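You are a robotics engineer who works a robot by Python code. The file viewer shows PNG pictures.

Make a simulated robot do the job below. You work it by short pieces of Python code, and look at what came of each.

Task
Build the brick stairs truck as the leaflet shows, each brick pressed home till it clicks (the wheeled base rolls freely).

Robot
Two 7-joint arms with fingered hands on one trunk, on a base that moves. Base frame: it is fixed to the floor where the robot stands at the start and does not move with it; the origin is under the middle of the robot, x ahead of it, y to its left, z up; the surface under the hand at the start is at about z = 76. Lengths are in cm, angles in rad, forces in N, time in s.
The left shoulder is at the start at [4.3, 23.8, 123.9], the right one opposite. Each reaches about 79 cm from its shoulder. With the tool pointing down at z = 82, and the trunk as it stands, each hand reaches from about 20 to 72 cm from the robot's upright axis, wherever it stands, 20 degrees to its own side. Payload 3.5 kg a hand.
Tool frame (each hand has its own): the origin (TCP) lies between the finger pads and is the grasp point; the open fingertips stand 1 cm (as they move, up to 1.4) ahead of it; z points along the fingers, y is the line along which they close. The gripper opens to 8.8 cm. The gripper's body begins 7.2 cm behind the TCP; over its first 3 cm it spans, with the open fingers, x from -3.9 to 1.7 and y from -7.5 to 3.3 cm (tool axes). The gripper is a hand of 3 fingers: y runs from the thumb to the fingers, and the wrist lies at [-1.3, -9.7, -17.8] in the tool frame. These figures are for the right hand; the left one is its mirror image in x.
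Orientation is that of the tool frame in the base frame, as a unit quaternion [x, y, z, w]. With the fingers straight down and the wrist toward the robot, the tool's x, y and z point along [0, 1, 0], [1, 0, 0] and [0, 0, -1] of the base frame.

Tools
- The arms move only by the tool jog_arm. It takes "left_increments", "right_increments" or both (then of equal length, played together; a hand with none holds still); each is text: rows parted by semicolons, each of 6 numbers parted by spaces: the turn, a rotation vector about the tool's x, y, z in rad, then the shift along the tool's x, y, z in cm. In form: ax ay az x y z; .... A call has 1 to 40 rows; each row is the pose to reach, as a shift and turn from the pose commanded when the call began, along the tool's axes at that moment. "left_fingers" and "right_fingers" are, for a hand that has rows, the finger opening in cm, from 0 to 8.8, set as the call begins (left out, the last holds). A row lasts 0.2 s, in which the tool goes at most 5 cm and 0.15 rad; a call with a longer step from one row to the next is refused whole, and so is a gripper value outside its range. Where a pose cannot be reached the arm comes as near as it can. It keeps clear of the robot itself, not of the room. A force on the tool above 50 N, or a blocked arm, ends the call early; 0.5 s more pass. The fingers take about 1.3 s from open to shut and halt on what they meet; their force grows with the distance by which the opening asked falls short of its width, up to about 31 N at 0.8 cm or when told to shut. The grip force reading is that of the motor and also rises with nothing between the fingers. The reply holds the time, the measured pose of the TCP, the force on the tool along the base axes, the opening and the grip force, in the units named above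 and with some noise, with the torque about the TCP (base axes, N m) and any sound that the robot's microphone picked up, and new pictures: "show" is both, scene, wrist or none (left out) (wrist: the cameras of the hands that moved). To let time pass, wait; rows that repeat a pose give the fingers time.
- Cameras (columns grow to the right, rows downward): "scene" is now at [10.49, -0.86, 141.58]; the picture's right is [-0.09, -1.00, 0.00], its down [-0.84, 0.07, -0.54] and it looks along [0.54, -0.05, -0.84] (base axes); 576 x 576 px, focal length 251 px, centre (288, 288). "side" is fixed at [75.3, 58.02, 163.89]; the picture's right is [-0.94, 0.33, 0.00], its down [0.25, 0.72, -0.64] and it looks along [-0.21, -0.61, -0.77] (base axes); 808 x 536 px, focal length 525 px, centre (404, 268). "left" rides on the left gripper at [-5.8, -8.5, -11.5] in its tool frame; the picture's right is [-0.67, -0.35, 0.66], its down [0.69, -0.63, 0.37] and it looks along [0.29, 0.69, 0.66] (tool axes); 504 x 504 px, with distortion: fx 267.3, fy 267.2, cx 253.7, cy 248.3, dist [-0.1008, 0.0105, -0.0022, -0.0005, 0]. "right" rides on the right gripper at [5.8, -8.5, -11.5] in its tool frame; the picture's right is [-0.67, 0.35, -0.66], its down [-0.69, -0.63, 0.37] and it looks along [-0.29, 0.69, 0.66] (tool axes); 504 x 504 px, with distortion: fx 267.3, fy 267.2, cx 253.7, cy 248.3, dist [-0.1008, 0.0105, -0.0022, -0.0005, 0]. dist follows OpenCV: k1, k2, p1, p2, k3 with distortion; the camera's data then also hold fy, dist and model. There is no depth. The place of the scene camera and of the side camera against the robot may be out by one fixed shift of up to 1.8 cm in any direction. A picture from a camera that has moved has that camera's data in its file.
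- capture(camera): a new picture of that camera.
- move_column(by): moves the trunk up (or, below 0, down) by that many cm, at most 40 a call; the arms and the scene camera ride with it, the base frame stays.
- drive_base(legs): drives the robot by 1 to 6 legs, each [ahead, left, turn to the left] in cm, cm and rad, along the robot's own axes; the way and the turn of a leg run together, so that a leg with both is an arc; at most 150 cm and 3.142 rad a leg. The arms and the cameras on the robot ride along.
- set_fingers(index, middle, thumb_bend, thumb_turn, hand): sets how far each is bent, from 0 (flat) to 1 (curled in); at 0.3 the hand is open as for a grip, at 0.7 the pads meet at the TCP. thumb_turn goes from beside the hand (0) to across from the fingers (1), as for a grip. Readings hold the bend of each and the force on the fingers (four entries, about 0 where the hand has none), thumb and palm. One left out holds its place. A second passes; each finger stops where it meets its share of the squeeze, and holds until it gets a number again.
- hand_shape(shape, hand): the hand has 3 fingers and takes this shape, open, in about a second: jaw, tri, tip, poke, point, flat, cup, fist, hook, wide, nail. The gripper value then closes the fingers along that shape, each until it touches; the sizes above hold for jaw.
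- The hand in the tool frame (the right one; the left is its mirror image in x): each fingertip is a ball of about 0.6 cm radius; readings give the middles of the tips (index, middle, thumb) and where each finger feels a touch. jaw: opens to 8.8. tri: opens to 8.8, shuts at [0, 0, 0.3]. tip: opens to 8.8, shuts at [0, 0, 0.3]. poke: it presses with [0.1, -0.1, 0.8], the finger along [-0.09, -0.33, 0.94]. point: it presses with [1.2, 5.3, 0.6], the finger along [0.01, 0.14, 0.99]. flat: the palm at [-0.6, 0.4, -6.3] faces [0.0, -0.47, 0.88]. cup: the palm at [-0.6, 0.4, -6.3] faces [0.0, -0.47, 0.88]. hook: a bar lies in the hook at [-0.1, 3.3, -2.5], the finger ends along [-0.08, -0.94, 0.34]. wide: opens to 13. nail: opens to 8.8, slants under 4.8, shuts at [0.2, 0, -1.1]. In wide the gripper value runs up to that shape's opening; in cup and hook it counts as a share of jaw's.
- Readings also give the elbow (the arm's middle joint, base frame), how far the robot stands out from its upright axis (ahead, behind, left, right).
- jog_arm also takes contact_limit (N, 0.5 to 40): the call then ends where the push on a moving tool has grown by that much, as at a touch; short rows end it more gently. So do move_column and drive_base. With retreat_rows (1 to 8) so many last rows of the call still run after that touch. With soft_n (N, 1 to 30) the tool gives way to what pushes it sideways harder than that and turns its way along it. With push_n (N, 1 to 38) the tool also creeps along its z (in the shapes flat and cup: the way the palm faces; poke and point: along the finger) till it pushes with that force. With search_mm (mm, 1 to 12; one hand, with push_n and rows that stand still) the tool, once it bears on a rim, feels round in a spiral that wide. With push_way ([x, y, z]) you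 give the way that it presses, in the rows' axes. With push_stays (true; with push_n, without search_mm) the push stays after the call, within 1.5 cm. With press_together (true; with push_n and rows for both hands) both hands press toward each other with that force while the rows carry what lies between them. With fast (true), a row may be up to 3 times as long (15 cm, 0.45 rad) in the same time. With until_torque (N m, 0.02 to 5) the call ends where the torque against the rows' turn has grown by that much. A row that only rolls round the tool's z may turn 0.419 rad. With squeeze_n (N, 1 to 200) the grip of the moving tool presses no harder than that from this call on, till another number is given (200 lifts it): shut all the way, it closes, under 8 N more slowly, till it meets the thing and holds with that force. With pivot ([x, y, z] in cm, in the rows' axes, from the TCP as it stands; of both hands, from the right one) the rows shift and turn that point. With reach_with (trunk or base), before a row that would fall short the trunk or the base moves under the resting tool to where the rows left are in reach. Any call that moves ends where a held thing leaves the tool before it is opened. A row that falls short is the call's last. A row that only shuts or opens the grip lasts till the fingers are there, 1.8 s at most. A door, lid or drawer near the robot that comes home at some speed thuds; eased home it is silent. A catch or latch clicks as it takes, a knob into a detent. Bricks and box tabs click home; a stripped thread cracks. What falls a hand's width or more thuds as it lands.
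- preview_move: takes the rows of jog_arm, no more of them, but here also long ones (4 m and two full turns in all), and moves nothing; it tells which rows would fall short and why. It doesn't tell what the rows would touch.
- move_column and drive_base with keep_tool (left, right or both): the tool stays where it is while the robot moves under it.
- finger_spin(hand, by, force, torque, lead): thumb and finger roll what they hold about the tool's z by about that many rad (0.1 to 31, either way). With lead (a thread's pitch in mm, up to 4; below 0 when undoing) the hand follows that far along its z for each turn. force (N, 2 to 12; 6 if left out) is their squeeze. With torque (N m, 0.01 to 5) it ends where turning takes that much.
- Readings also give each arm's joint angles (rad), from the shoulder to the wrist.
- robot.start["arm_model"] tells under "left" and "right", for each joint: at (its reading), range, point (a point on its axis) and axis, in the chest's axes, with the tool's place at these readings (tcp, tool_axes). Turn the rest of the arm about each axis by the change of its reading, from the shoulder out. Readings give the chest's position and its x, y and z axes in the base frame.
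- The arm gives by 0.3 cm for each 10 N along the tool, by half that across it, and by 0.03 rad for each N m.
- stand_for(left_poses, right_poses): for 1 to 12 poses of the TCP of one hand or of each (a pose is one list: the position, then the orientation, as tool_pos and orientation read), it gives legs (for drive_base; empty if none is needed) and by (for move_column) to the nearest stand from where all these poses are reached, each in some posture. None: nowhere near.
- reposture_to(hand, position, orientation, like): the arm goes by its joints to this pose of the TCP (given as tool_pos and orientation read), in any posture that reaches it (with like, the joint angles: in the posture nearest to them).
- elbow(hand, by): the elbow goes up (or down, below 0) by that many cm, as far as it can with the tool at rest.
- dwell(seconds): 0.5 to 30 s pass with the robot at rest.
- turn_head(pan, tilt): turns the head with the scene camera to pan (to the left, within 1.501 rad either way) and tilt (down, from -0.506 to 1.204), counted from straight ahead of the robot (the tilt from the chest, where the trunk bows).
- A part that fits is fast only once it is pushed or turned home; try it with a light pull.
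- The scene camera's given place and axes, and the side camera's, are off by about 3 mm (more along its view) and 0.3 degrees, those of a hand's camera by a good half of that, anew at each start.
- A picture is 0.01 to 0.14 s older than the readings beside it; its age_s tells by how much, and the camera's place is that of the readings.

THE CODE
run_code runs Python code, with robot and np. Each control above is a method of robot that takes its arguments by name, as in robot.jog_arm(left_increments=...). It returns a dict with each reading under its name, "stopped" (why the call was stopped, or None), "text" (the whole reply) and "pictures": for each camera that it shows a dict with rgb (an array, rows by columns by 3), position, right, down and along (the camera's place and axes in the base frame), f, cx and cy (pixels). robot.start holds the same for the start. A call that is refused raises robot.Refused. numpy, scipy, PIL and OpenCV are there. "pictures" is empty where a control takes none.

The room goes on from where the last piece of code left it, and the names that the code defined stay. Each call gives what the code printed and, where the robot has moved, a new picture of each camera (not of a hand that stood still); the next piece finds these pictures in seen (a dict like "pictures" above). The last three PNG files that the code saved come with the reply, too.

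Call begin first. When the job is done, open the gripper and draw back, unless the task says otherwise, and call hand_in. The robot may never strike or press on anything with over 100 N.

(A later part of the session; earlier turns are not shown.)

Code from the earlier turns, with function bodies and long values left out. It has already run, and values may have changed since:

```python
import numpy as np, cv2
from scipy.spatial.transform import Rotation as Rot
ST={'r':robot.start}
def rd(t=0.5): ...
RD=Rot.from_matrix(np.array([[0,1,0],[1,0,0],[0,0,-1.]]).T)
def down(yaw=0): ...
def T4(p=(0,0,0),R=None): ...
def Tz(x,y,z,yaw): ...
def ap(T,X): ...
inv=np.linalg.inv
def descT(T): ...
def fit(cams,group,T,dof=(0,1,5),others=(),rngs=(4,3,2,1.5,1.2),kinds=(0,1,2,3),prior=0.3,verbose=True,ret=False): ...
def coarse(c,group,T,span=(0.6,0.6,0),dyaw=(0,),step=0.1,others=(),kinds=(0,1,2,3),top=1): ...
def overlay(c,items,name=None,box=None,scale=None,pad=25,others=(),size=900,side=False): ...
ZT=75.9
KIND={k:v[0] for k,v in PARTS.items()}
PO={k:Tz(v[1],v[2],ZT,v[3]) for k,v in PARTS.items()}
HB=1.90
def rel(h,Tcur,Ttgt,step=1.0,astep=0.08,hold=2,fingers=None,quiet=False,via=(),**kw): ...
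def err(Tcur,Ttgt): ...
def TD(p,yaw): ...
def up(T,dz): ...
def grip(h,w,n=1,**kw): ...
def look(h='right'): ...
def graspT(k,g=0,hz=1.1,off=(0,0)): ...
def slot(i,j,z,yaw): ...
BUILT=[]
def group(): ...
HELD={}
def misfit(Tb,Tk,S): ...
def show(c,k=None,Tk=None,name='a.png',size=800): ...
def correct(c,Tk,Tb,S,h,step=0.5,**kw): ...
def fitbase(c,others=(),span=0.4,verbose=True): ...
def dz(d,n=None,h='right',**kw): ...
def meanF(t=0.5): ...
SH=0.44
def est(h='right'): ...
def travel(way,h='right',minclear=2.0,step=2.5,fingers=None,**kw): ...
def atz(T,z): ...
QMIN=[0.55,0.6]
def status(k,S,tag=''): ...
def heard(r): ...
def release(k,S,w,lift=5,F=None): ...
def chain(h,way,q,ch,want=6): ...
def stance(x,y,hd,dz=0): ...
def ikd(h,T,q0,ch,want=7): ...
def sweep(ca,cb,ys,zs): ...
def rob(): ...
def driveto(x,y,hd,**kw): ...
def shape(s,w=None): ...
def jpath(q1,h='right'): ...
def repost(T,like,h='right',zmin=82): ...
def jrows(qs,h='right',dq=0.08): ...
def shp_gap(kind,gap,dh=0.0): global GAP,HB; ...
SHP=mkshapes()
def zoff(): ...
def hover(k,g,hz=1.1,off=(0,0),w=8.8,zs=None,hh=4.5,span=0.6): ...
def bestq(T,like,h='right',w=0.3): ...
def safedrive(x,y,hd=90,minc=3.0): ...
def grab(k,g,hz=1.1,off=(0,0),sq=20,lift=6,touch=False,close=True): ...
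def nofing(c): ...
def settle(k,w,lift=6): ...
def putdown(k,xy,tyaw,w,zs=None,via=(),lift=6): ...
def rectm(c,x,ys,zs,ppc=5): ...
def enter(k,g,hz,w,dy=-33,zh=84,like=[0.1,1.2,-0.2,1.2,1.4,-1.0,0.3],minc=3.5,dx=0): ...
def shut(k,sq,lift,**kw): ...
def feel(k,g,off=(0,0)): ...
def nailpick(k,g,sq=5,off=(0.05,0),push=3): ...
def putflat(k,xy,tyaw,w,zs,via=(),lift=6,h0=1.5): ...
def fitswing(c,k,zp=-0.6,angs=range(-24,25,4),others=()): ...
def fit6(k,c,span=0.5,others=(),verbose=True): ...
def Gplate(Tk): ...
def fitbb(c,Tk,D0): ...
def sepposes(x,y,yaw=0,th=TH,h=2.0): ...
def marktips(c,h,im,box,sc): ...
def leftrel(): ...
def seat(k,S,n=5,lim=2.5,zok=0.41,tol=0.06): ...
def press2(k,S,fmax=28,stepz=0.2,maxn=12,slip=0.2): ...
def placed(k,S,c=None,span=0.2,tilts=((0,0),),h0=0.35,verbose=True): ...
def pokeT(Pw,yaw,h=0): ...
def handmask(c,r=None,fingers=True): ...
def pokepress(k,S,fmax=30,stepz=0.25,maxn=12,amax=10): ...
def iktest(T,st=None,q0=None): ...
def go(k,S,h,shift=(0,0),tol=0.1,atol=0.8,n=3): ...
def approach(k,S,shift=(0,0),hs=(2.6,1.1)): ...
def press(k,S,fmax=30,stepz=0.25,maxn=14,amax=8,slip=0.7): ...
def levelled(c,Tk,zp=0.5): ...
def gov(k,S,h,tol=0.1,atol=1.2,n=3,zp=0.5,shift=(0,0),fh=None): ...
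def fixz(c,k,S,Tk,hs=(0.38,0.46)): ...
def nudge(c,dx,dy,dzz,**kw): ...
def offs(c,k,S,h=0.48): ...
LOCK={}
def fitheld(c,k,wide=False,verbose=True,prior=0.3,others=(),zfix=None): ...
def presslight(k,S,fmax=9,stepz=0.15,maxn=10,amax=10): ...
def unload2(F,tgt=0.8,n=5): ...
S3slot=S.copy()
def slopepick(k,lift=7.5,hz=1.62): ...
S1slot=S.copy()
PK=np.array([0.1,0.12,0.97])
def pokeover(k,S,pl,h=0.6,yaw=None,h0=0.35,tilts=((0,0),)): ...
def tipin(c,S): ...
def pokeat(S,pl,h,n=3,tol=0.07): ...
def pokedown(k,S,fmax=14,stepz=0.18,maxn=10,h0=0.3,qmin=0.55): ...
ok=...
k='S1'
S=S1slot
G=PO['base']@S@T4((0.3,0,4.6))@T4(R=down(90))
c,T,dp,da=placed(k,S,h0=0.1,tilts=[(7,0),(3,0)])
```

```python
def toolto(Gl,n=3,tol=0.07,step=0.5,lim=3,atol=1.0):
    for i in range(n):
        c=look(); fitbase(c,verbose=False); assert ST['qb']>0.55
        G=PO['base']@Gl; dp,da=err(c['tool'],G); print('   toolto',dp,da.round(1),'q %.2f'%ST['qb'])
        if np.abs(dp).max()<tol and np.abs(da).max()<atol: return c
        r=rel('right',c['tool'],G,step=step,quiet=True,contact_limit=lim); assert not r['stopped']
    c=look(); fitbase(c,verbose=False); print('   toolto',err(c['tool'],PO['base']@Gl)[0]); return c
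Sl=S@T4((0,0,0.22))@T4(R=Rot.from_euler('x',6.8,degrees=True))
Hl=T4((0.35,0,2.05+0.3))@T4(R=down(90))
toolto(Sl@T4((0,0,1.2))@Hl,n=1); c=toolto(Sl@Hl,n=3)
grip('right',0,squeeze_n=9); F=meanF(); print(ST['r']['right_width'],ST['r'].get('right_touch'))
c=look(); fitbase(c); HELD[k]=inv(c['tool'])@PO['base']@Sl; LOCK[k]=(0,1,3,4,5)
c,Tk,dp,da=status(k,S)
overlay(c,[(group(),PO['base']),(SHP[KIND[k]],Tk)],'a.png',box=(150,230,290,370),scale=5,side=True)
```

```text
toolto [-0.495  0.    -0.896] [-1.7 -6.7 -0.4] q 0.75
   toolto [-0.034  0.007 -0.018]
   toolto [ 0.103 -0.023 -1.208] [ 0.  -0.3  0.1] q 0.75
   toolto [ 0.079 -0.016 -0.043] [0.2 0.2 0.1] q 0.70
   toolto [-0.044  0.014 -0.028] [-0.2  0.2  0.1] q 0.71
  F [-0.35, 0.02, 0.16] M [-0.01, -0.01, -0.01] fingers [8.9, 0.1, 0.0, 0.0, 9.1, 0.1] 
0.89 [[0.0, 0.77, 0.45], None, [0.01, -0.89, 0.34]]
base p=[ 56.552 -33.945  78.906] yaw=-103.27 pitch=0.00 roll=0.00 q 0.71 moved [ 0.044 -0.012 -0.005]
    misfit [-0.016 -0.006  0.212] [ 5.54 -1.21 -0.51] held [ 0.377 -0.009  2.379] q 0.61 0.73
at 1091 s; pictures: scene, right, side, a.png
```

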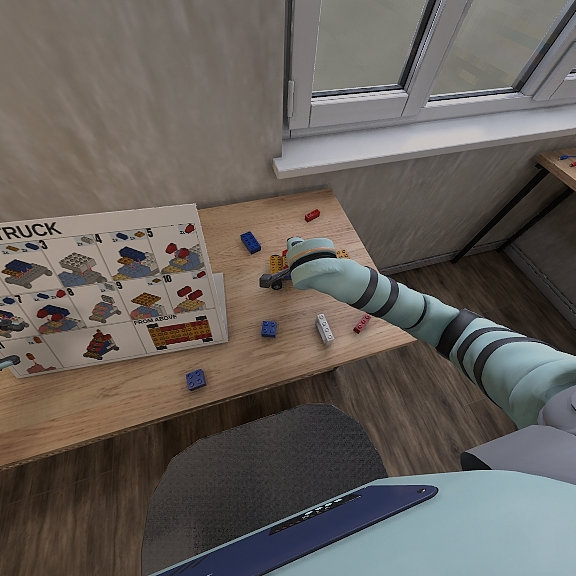

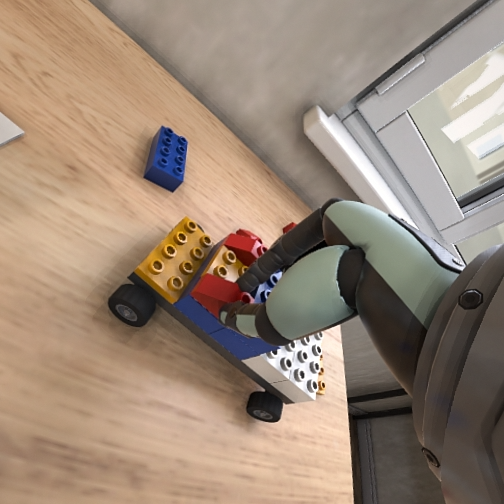

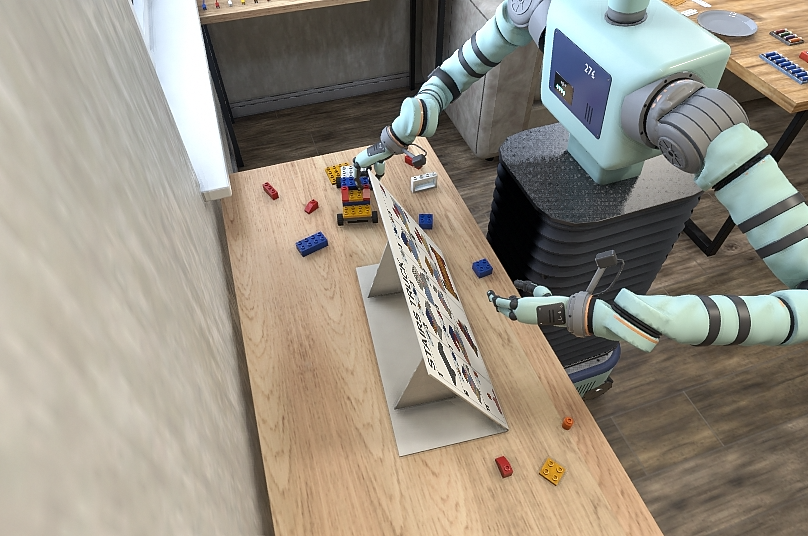

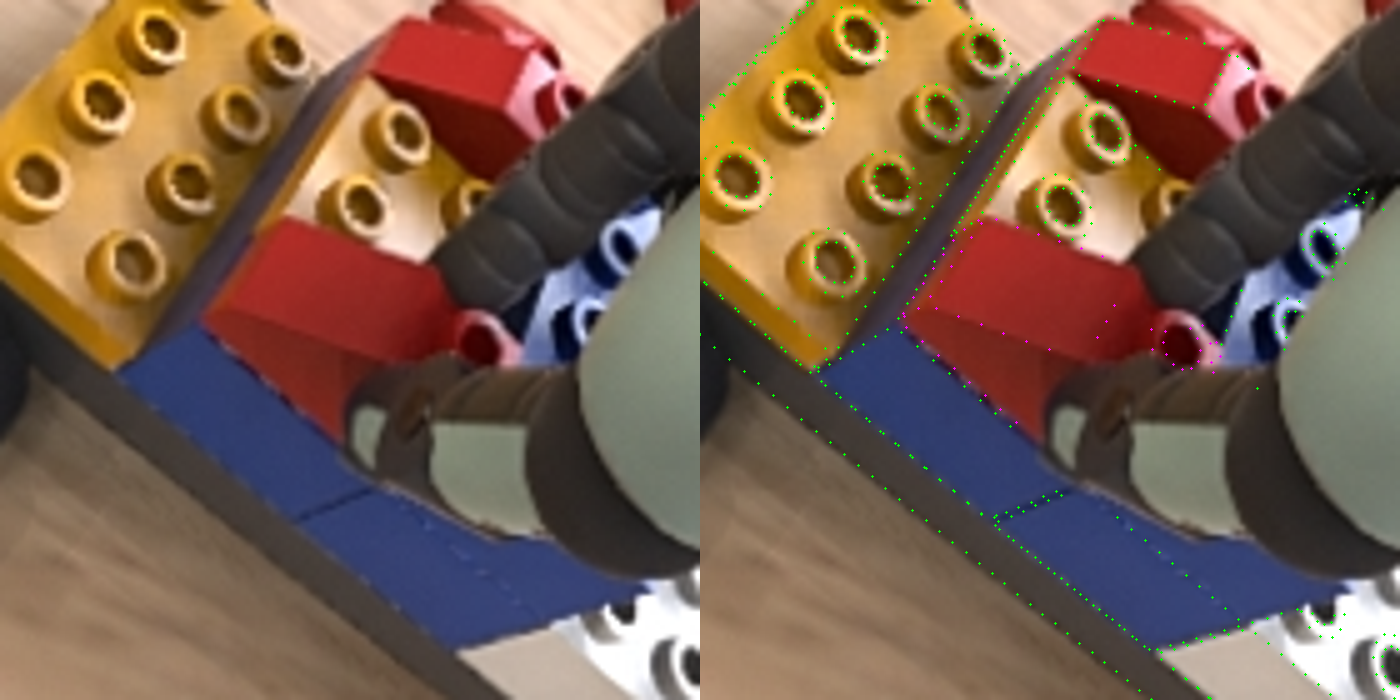

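```python
r=correct(c,Tk,PO['base'],S,0.08,step=0.1); ok=heard(r); F=meanF(); ok|=heard(ST['r']); c,Tk,dp,da=status(k,S)
if not ok: ok,F=presslight(k,S,fmax=12,stepz=0.12,maxn=6)
print(ok)
if ok:
    F=unload2(F,tgt=2.0); grip('right',2.1,2); dz(-3.5,7)
    c,T,dp,da=placed(k,S,h0=0.0); BUILT.append((k,S)); show(c,size=700)
```

```text
F [-0.63, -0.22, 3.33] M [0.01, 0.03, 0.0] fingers [9.0, 0.0, 0.1, 0.1, 9.6, 0.0] 
    misfit [-0.001  0.007  0.116] [-1.18  1.28 -0.48] held [ 0.38  -0.002  2.379] q 0.60 0.78
  F [-1.28, 0.06, 4.9] M [0.03, 0.02, -0.02] fingers [9.0, 0.1, 0.1, 0.0, 10.4, 0.0] 
    misfit [-0.002  0.026  0.08 ] [-2.02  1.85  0.45] held [ 0.386 -0.011  2.379] q 0.53 0.79
       0.89 [[0.07, 0.83, 0.38], None, [0.02, -0.8, 0.26]]
  F [-1.02, 0.27, 4.59] M [-0.01, 0.06, -0.02] fingers [8.9, 0.0, 0.1, 0.1, 10.4, 0.1] 
    misfit [-0.006  0.024  0.074] [-2.17  2.32  0.5 ] held [ 0.39  -0.015  2.379] q 0.58 0.79
       0.89 [[0.02, 0.82, 0.3], None, [0.01, -0.8, 0.18]]
  F [-2.34, 0.83, 6.2] M [0.02, 0.0, -0.03] fingers [8.7, 0.1, 0.0, 0.1, 11.5, 0.1] 
    misfit [ 0.005  0.053 -0.004] [-1.84  1.18  0.23] held [ 0.349 -0.003  2.38 ] q 0.54 0.79
       0.89 [[-0.05, 0.77, 0.33], None, [0.06, -0.78, 0.28]]
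  >> ['heard: click']
  F [-2.52, 0.59, 9.7] M [0.02, 0.0, -0.04] fingers [10.4, 0.1, 0.1, 0.1, 11.5, 0.0] 
    misfit [-0.01   0.071 -0.087] [-0.67  1.57  1.45] held [0.348 0.047 2.383] q 0.58 0.80
       0.9 [[0.02, 0.85, 0.38], None, [0.01, -0.8, 0.3]]
True
  F [-0.77, 0.25, 2.5] M [-0.03, 0.0, 0.02] fingers [9.3, 0.0, 0.0, 0.0, 9.9, 0.0] 
  F [1.08, -0.29, 0.97] M [0.01, -0.03, 0.0] fingers [9.8, 0.1, 0.0, 0.1, 8.9, 0.0] 
  placed S1 [-0.044 -0.075  0.149] [-0.77  0.31  0.07] q 0.78 0.81
at 1105 s; pictures: scene, right, side, a.png
```

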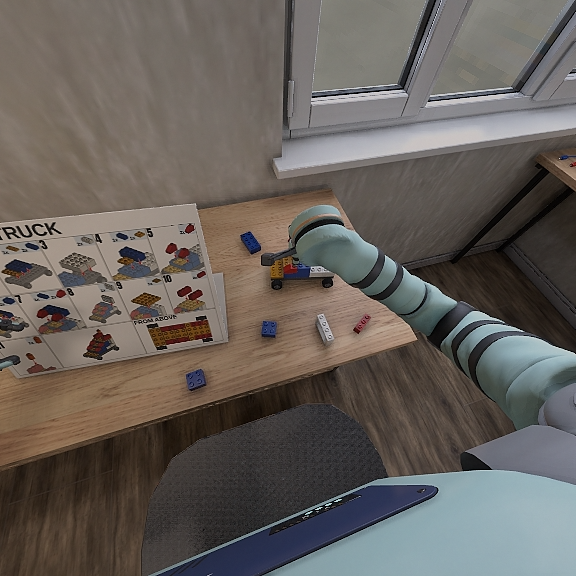

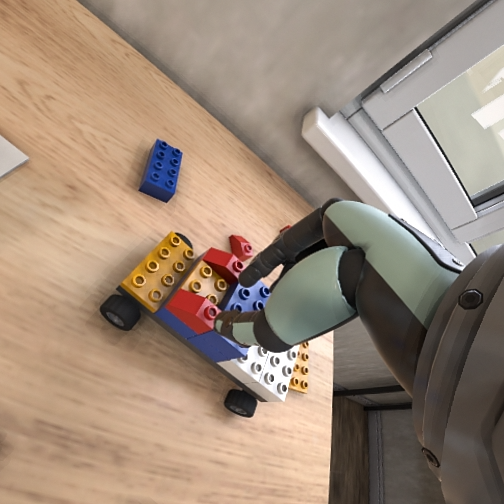

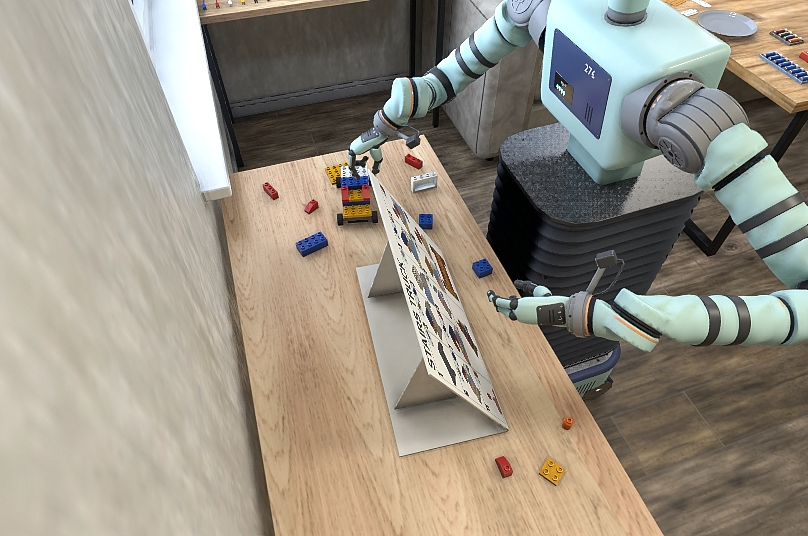

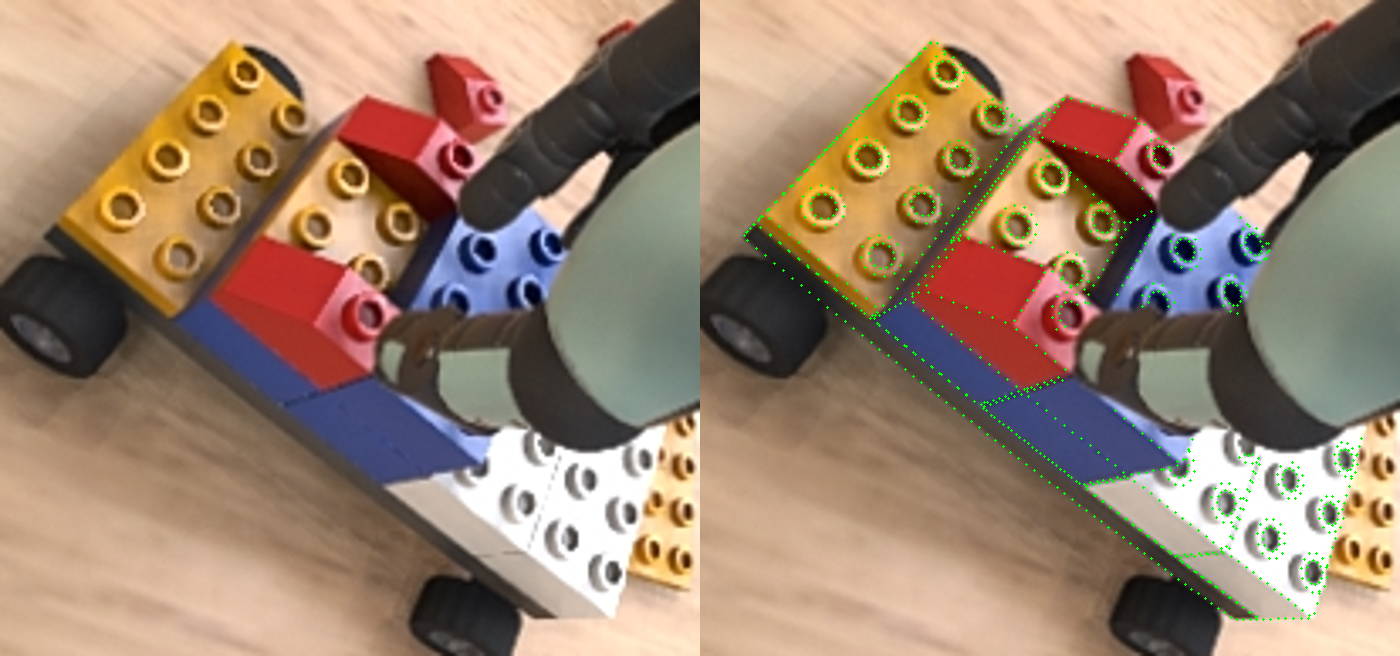

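```python
T0=est(); travel([atz(T0,89),TD((55,-36,89),15)])
shape('nail',4.2)
safedrive(-10,-14,0)
travel([TD((38,-34,85),30)])
safedrive(-10,55,0)
k='YPb'; print(descT(PO[k])); iktest(graspT(k,0,0)); iktest(graspT(k,0,0),(-5,55,0,-8))
```

```text
path: leaflet 9.8 wall 29.1 table 10.5 ikerr 0.00 q [ 0.52  0.74 -0.3   2.1   1.2  -1.8   1.04]
travel -> [54.92, -36.13, 89.01] F [0.4, 0.9, 0.7] q [ 0.54  0.79 -0.34  2.12  1.2  -1.77  1.08] clear [18.6, 18.0, 29.2, 14.1] 
drive clear leaflet 7.3 wall 29.3
robot [-10.32, -14.43, -0.003] R [37.89, -35.27, 89.05] L [26.98, 15.31, 96.14] None []
path: leaflet 18.6 wall 46.4 table 17.5 ikerr 0.00 q [ 0.5   0.79 -0.4   2.    1.22 -1.5   0.67]
travel -> [38.03, -34.12, 84.95] F [0.4, 0.5, 0.2] q [ 0.49  0.77 -0.37  2.    1.21 -1.53  0.67] clear [18.7, 16.0, 46.4, 17.6] 
drive clear leaflet 5.2 wall 46.1
robot [-9.12, 55.08, -0.005] R [38.56, 34.95, 84.95] L [27.69, 84.59, 96.1] None []
p=[44.292 37.793 75.9  ] yaw=31.61 pitch=0.00 roll=0.00
   None yaw 32 [ 0.66  0.7  -0.66  1.58  1.07 -1.11  0.46] e 0.00 leaf 6.9 wall 40.2
   (-5, 55, 0, -8) yaw 32 [ 0.55  0.78 -0.7   1.78  0.99 -1.12  0.6 ] e 0.00 leaf 6.9 wall 40.2
at 1116 s; pictures: scene, right, left, side
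```

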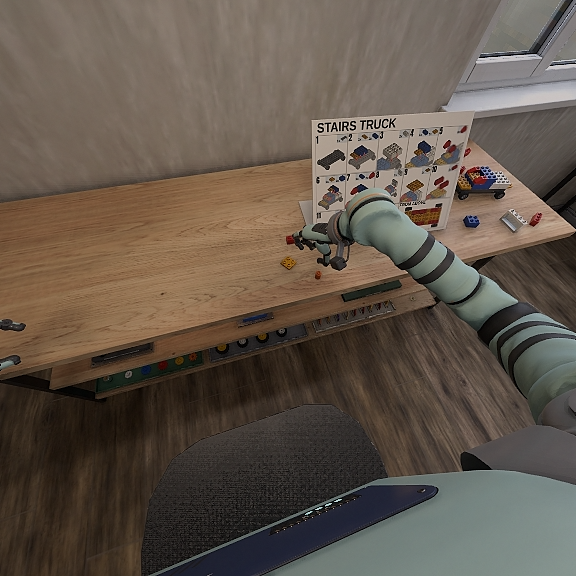

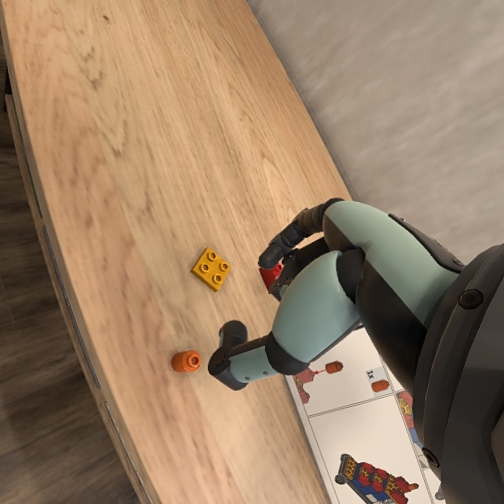

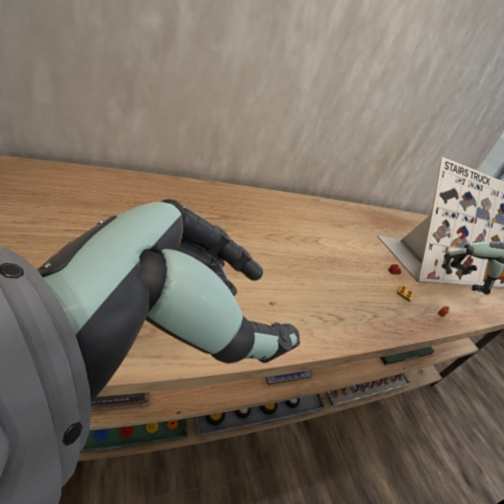

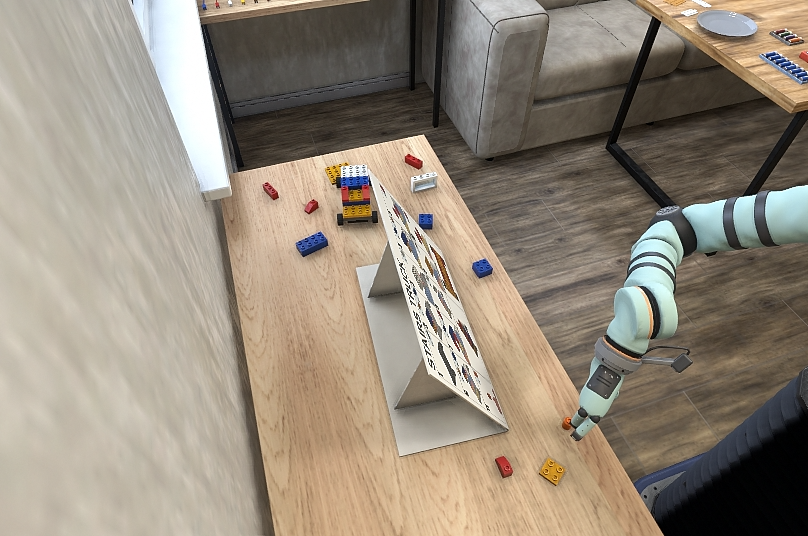

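```python
c=hover(k,0,hz=0.0,off=(0.05,0),w=4.2,zs=84.5,span=0.9)
ok=nailpick(k,0)
dz(-0.7,3); c=look(); Tk=fitswing(c,k,angs=(-16,-8,0,8,16)); r=ST['r']; print('lifted %.2f'%(Tk[2,3]-ZT),r['right_width'],r['right_finger forces'],r.get('right_touch'))
r=rd(3); c=look(); Tk=fitheld(c,k); print(r['right_width'],r['right_finger forces'],r.get('right_touch'),r['right_fingertips'])
overlay(c,[(SHP[KIND[k]],Tk)],'b.png',size=600,pad=30,side=True)
```

```text
path: leaflet 8.7 wall 40.2 table 13.2 ikerr 0.00 q [ 0.61  0.6  -0.43  1.68  1.11 -1.39  0.45]
travel -> [44.12, 37.87, 80.57] F [0.6, -0.5, 1.0] q [ 0.61  0.63 -0.46  1.7   1.11 -1.38  0.49] clear [8.8, 14.0, 40.4, 13.2] 
YPb p=[44.247 38.045 75.847] yaw=32.40 pitch=0.00 roll=0.00 q 0.88 moved [-0.045  0.251  0.   ] 0.79
YPb p=[44.247 38.045 75.847] yaw=32.40 pitch=0.00 roll=0.00 q 0.89 moved [-0. -0.  0.] -0.00
YPb p=[44.255 38.088 75.847] yaw=32.68 pitch=0.00 roll=0.00 q 0.92 moved [0.008 0.043 0.   ] 0.29
YPb p=[44.134 38.024 75.847] yaw=32.53 pitch=0.00 roll=0.00 q 0.85 moved [-0.12  -0.063  0.   ] -0.15
YPb p=[44.097 38.102 75.847] yaw=32.32 pitch=0.00 roll=0.00 q 0.75 moved [-0.037  0.077  0.   ] -0.21
z samples [76.2  76.2  76.17 76.15 76.19 76.3 ] tcp above table 0.36 off (array([-0.056, -0.054, -0.005]), array([ 0.186, -0.052, -0.41 ]))
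  >> ["stopped in row 11 (right hand): the force on the tool changed by as much as was asked; the commanded pose now lies on the row's line, as far along as the tool got"]
  F [0.52, -0.38, 1.44] M [0.05, -0.01, -0.04] fingers [1.7, 0.0, 0.0, 0.1, 0.0, 0.0] 
  F [0.41, -0.97, 3.82] M [0.05, -0.04, 0.01] fingers [2.9, 0.0, 0.1, 0.1, 1.0, 0.0] 
[[0.03, 2.65, -1.01], [-0.73, -0.26, -3.9], [0.08, -2.75, -1.16]] [[0.3, 2.47, -0.41], None, [-0.29, -2.38, -0.37]] -0.207247309278344
grip 1 2.67 [7.1, 0.0, 0.0, 0.0, 6.4, 0.0] [[0.15, 1.43, -0.9], None, [0.11, -1.78, -0.94]] [-0.02, -0.08, 1.17] [[0.14, 1.93, -1.2], [-0.74, -0.3, -4.5], [0.05, -2.13, -1.14]]
YPb p=[44.037 37.984 75.728] yaw=33.27 pitch=0.00 roll=0.00 q 0.75 moved [-0.06  -0.117 -0.119] 0.95
  in tool [ 0.019 -0.08  -0.249]
  F [-0.34, -0.35, 0.15] M [0.01, -0.01, -0.01] fingers [5.4, 0.0, 0.0, 0.0, 5.4, 0.1] 
held YPb in tool [-0.032 -0.045 -0.054] up [ 0.081 -0.081 -0.993] change [ 0.035 -0.052 -0.194] [-4.81 -4.56 -0.51] q 0.81
lifted 0.45 [[-0.03, 1.55, -0.86], None, [-0.02, -1.67, -0.67]] 2.63
held YPb in tool [-0.043 -0.032 -0.039] up [ 0.09  -0.086 -0.992] change [ 0. -0. -0.] [-0.01 -0.01  0.01] q 0.81
lifted 1.09 2.63 [5.5, 0.1, 0.0, 0.0, 5.5, 0.0] [[0.04, 1.54, -0.87], None, [-0.1, -1.72, -0.65]]
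held YPb in tool [-0.058 -0.051 -0.039] up [ 0.102 -0.1   -0.99 ] change [-0.019 -0.015  0.001] [-0.67 -0.8   1.31] q 0.78
2.59 [5.5, 0.0, 0.0, 0.0, 5.6, 0.1] [[0.03, 1.49, -0.76], None, [-0.12, -1.67, -0.62]] [[0.2, 1.8, -1.09], [-0.73, -0.25, -4.8], [0.05, -2.13, -1.14]]
at 1134 s; pictures: scene, right, side, h.png, a.png, b.png
```

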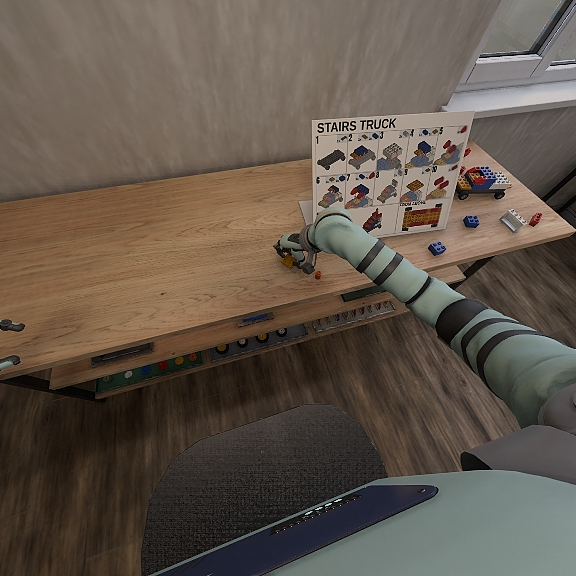

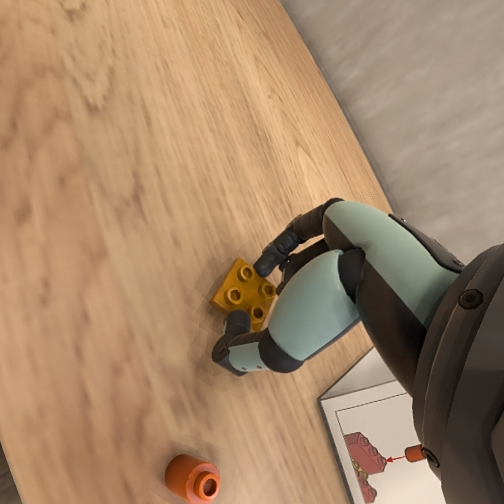

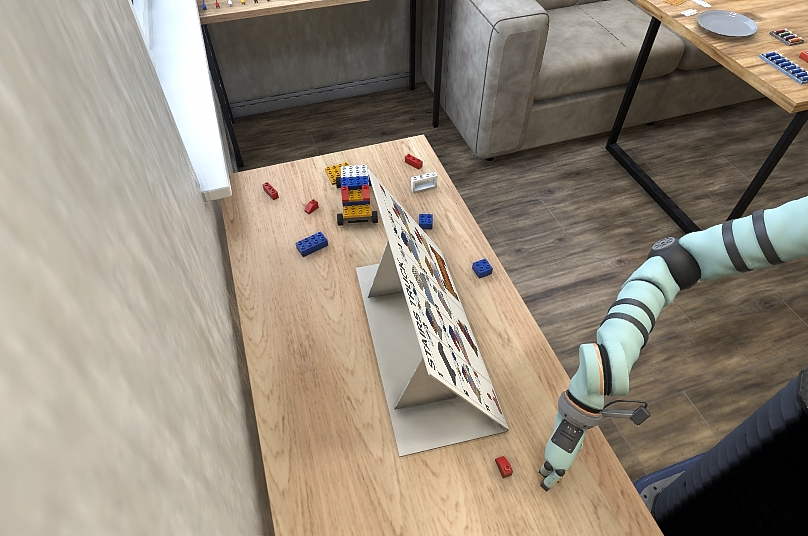

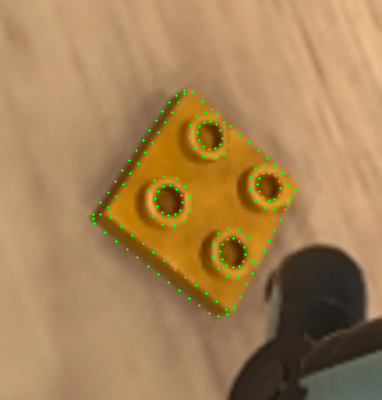

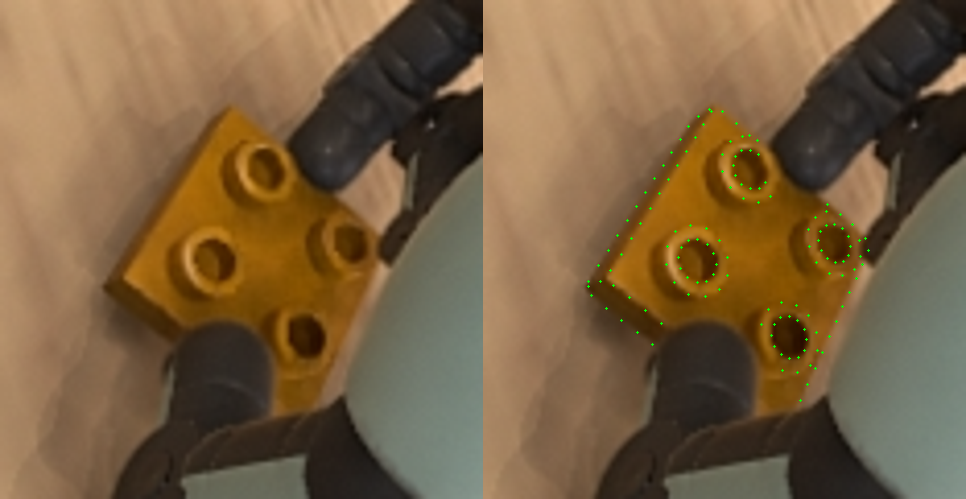

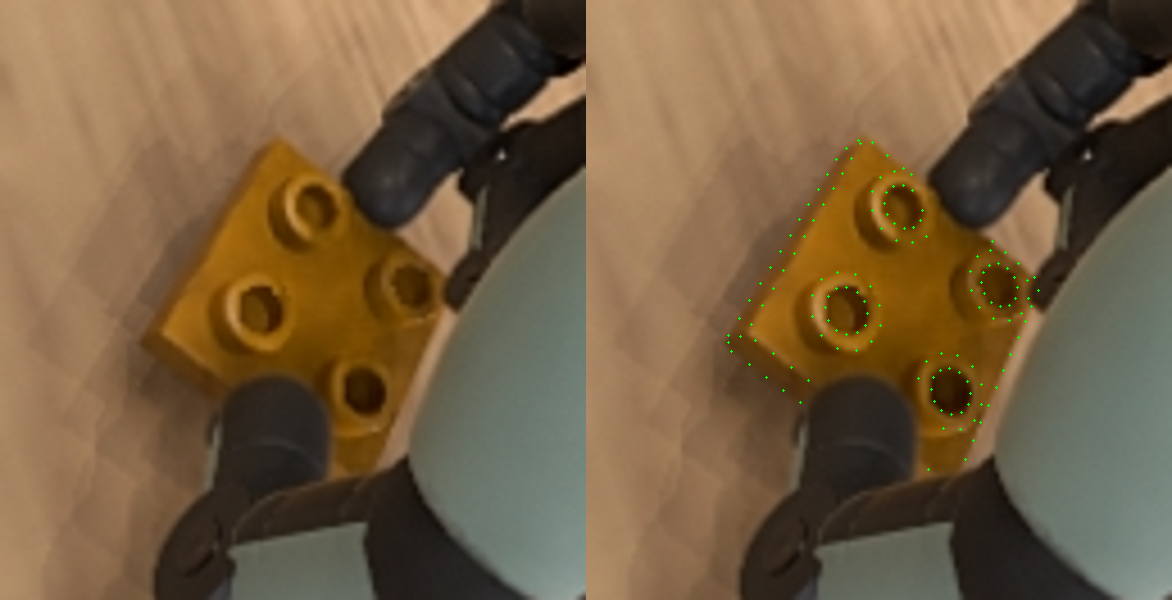

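```python
T0=est(); travel([atz(T0,80.2),TD((38,38,80.2),72)],step=1.2)
c=look(); Tk=fitswing(c,k,angs=(-8,0,8)); print(ST['r']['right_width'],ST['r'].get('right_touch'))
safedrive(-9.2,-3,0)
c=look(); Tk=fitswing(c,k,angs=(-8,0,8)); print(ST['r']['right_width'],ST['r'].get('right_touch'))
assert ST['r']['right_width']>2.3
T0=est(); travel([atz(T0,87)],step=1.2)
safedrive(4,-14,0)
c=look(); Tk=fitswing(c,k,angs=(-8,0,8)); print(ST['r']['right_width'],ST['r'].get('right_touch')); fitbase(c,[(SHP[KIND[k]],Tk)],0.8)
```

```text
path: leaflet 8.7 wall 40.4 table 12.7 ikerr 0.00 q [ 0.59  0.74 -0.48  1.68  1.68 -1.43 -0.28]
travel -> [37.89, 38.22, 80.22] F [0.6, 0.4, -0.4] q [ 0.61  0.76 -0.52  1.69  1.69 -1.4  -0.27] clear [12.1, 13.0, 47.6, 13.0] 
held YPb in tool [-0.139 -0.014  0.015] up [ 0.183 -0.136 -0.974] change [-0.     0.     0.001] [0. 0. 0.] q 0.75
2.61 [[0.13, 1.46, -0.88], None, [-0.16, -1.64, -0.52]]
drive clear leaflet 4.9 wall 47.5
robot [-9.97, -1.61, 0.004] R [38.28, -18.28, 80.34] L [27.35, 28.15, 95.91] None []
held YPb in tool [-0.183 -0.022  0.164] up [ 0.367  0.014 -0.93 ] change [ 0.019 -0.009 -0.028] [-0.62  0.09 -0.11] q 0.78
2.52 [[-0.22, 1.45, -0.63], None, [-0.06, -1.59, -0.55]]
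path: leaflet 7.9 wall 47.1 table 19.5 ikerr 0.00 q [ 0.69  0.83 -0.46  1.79  1.8  -1.53 -0.11]
travel -> [38.3, -18.43, 86.96] F [-0.4, -0.1, 0.5] q [ 0.71  0.87 -0.51  1.81  1.8  -1.48 -0.11] clear [7.9, 16.0, 47.3, 19.9] 
drive clear leaflet 6.3 wall 33.4
robot [4.01, -14.02, 0.006] R [51.92, -30.9, 86.95] L [41.32, 15.72, 96.0] None []
held YPb in tool [-0.184 -0.062  0.126] up [ 0.338  0.013 -0.941] change [ 0.002 -0.    -0.001] [-0.01 -0.04 -0.  ] q 0.81
2.53 [[-0.01, 1.48, -0.53], None, [-0.19, -1.64, -0.45]]
base p=[ 56.496 -33.76   79.028] yaw=-103.32 pitch=0.00 roll=0.00 q 0.72 moved [-0.076  0.27   0.136]
at 1144 s; pictures: scene, right, left, side
```

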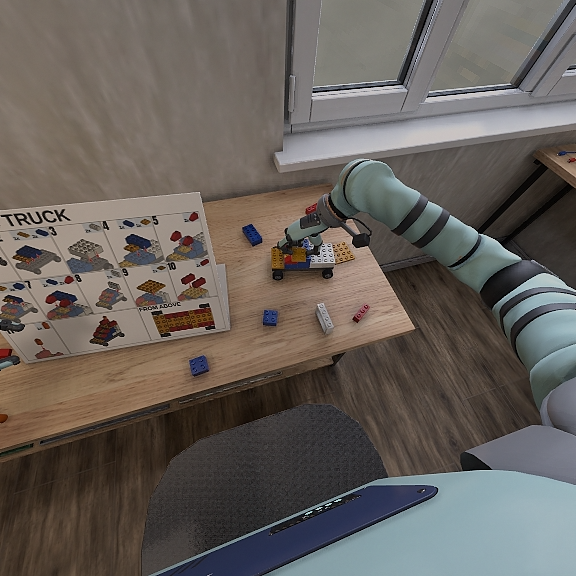

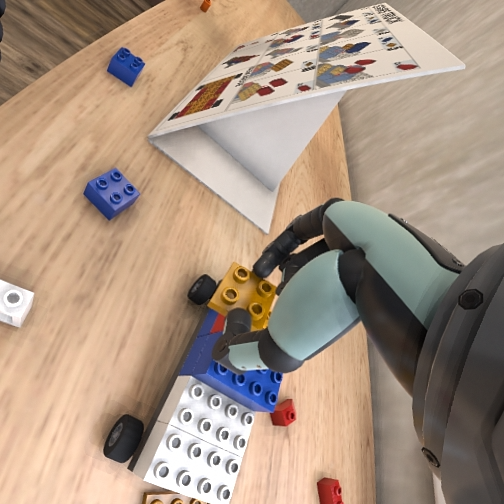

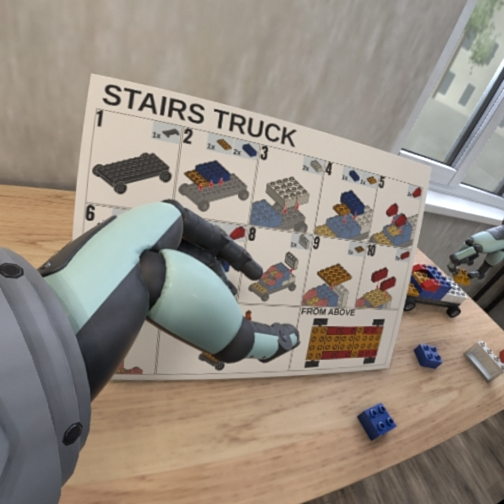

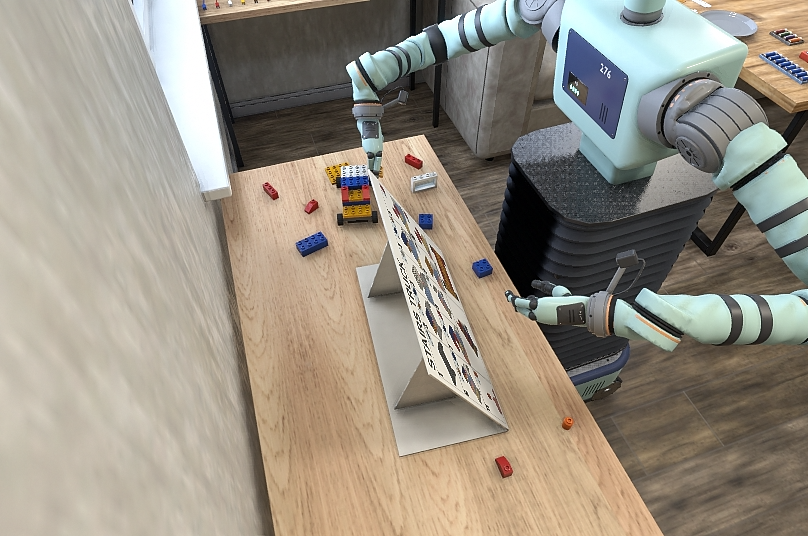

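```python
S=slot(4.5,1.5,2*HB,180)
Rt=(PO['base']@S)[:3,:3]@RD.as_matrix()@Rot.from_euler('y',11,degrees=True).as_matrix()
print('plate up with that tool',Rt@HELD[k][:3,2])
Tt=T4((PO['base']@S)[:3,3]+[0,0,2.4],Rt)
travel([atz(Tt,87),Tt],step=1.2)
c=look(); Tk=fitswing(c,k,angs=(-8,0,8)); fitbase(c,[(SHP[KIND[k]],Tk)],0.5)
QMIN[1]=0.55
gov(k,S,1.6,tol=0.12,n=2,shift=(0.09,-0.04))
c,Tk,Tb=gov(k,S,1.0,tol=0.055,n=4,shift=(0.09,-0.04))
for i in range(7):
    r=dz(0.13,2); F=meanF(); c,Tk,dp,da=status(k,S)
    if F[2]>2.5: break
show(c,k,Tk,size=700); print(ST['r']['right_width'],ST['r'].get('right_touch'))
```

```text
plate up with that tool [-0.145  0.048  0.988]
path: leaflet 15.7 wall 24.9 table 17.3 ikerr 0.00 q [ 0.88  0.78 -0.56  1.3   2.12 -1.67 -0.36]
travel -> [56.55, -33.72, 86.43] F [0.9, -0.7, -0.3] q [ 0.9   0.8  -0.56  1.34  2.14 -1.69 -0.32] clear [15.8, 16.0, 25.0, 18.8] ['stopped in row 7 (right hand): the held thing left the tool; the commanded pose is now the measured one']
Traceback (most recent call last):
  File "code166", line 5, in <module>
    travel([atz(Tt,87),Tt],step=1.2)
    ~~~~~~^^^^^^^^^^^^^^^^^^^^^^^^^^
AssertionError: stopped in row 7 (right hand): the held thing left the tool; the commanded pose is now the measured one
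at 1145 s; pictures: scene, right, side
```

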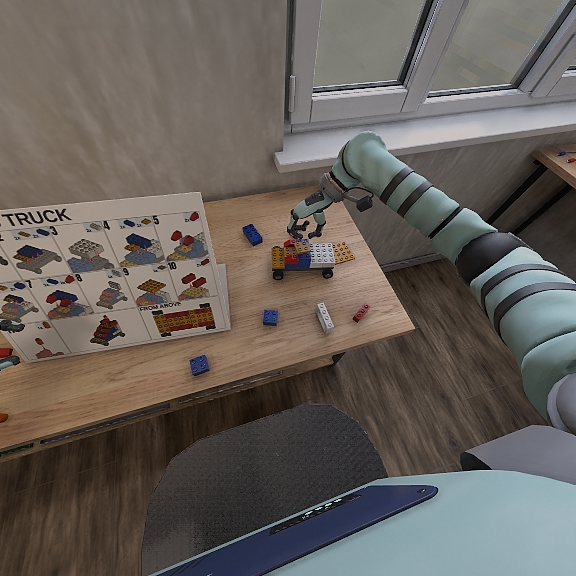

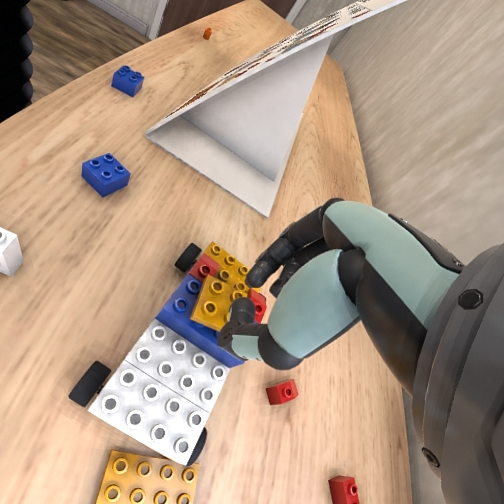

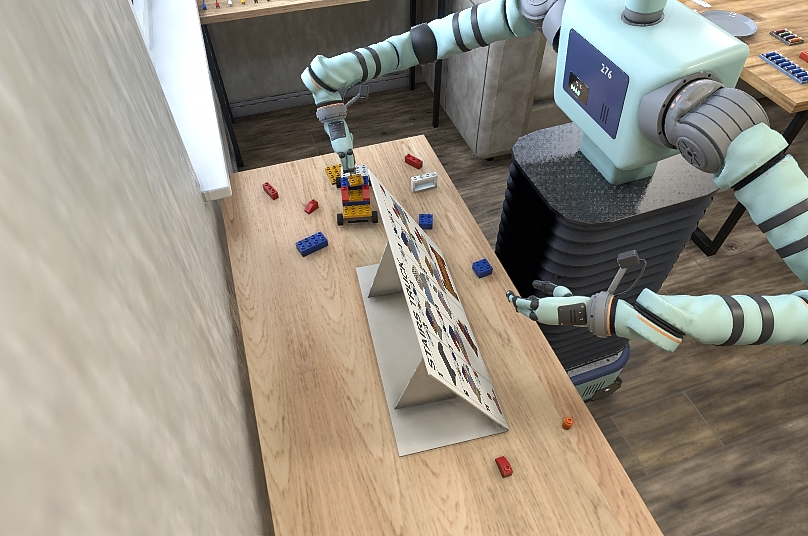

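```python
grip('right',4.2)
c=look(); fitbase(c,[(SHP['p22'],PO['base']@up(S,0.44))],0.5)
res=[]
oth=[(s_,PO['base']@T_) for s_,T_ in group()]
for yw in (-12,-6,0,6,12):
    T0=PO['base']@up(S,0.44)@Tz(0,0,0,yw)
    T=coarse(c,SHP['p22'],T0,span=(0.8,0.8,0),dyaw=(-2,0,2),others=oth); T,q,_=fit(c,SHP['p22'],T,dof=range(6),rngs=(2.2,1.6,1.2,1.2),verbose=False,ret=True,others=oth)
    res.append((q,T)); print(yw,round(q,2),misfit(PO['base'],T,S))
res.sort(key=lambda a:-a[0]); T=res[0][1]; PO[k]=T
overlay(c,[(group(),PO['base']),(SHP['p22'],T)],'a.png',box=(150,240,280,370),scale=5.4,side=True)
```

```text
base p=[ 56.55  -33.896  78.903] yaw=-103.39 pitch=0.00 roll=0.00 q 0.69 moved [ 0.054 -0.135 -0.124]
-12 0.29 (array([ 0.531, -0.341,  0.281]), array([ 0.005,  2.103, -9.306]))
-6 0.43 (array([-0.375, -0.021,  0.428]), array([ 1.321,  0.059, -2.347]))
0 0.39 (array([-0.399, -0.293,  0.391]), array([ 1.187, -5.241,  4.41 ]))
6 0.88 (array([-0.522, -0.267,  0.482]), array([ 0.238,  0.749, 11.732]))
12 0.88 (array([-0.521, -0.267,  0.483]), array([ 0.23 ,  0.75 , 11.735]))
at 1147 s; pictures: scene, right, side, a.png
```

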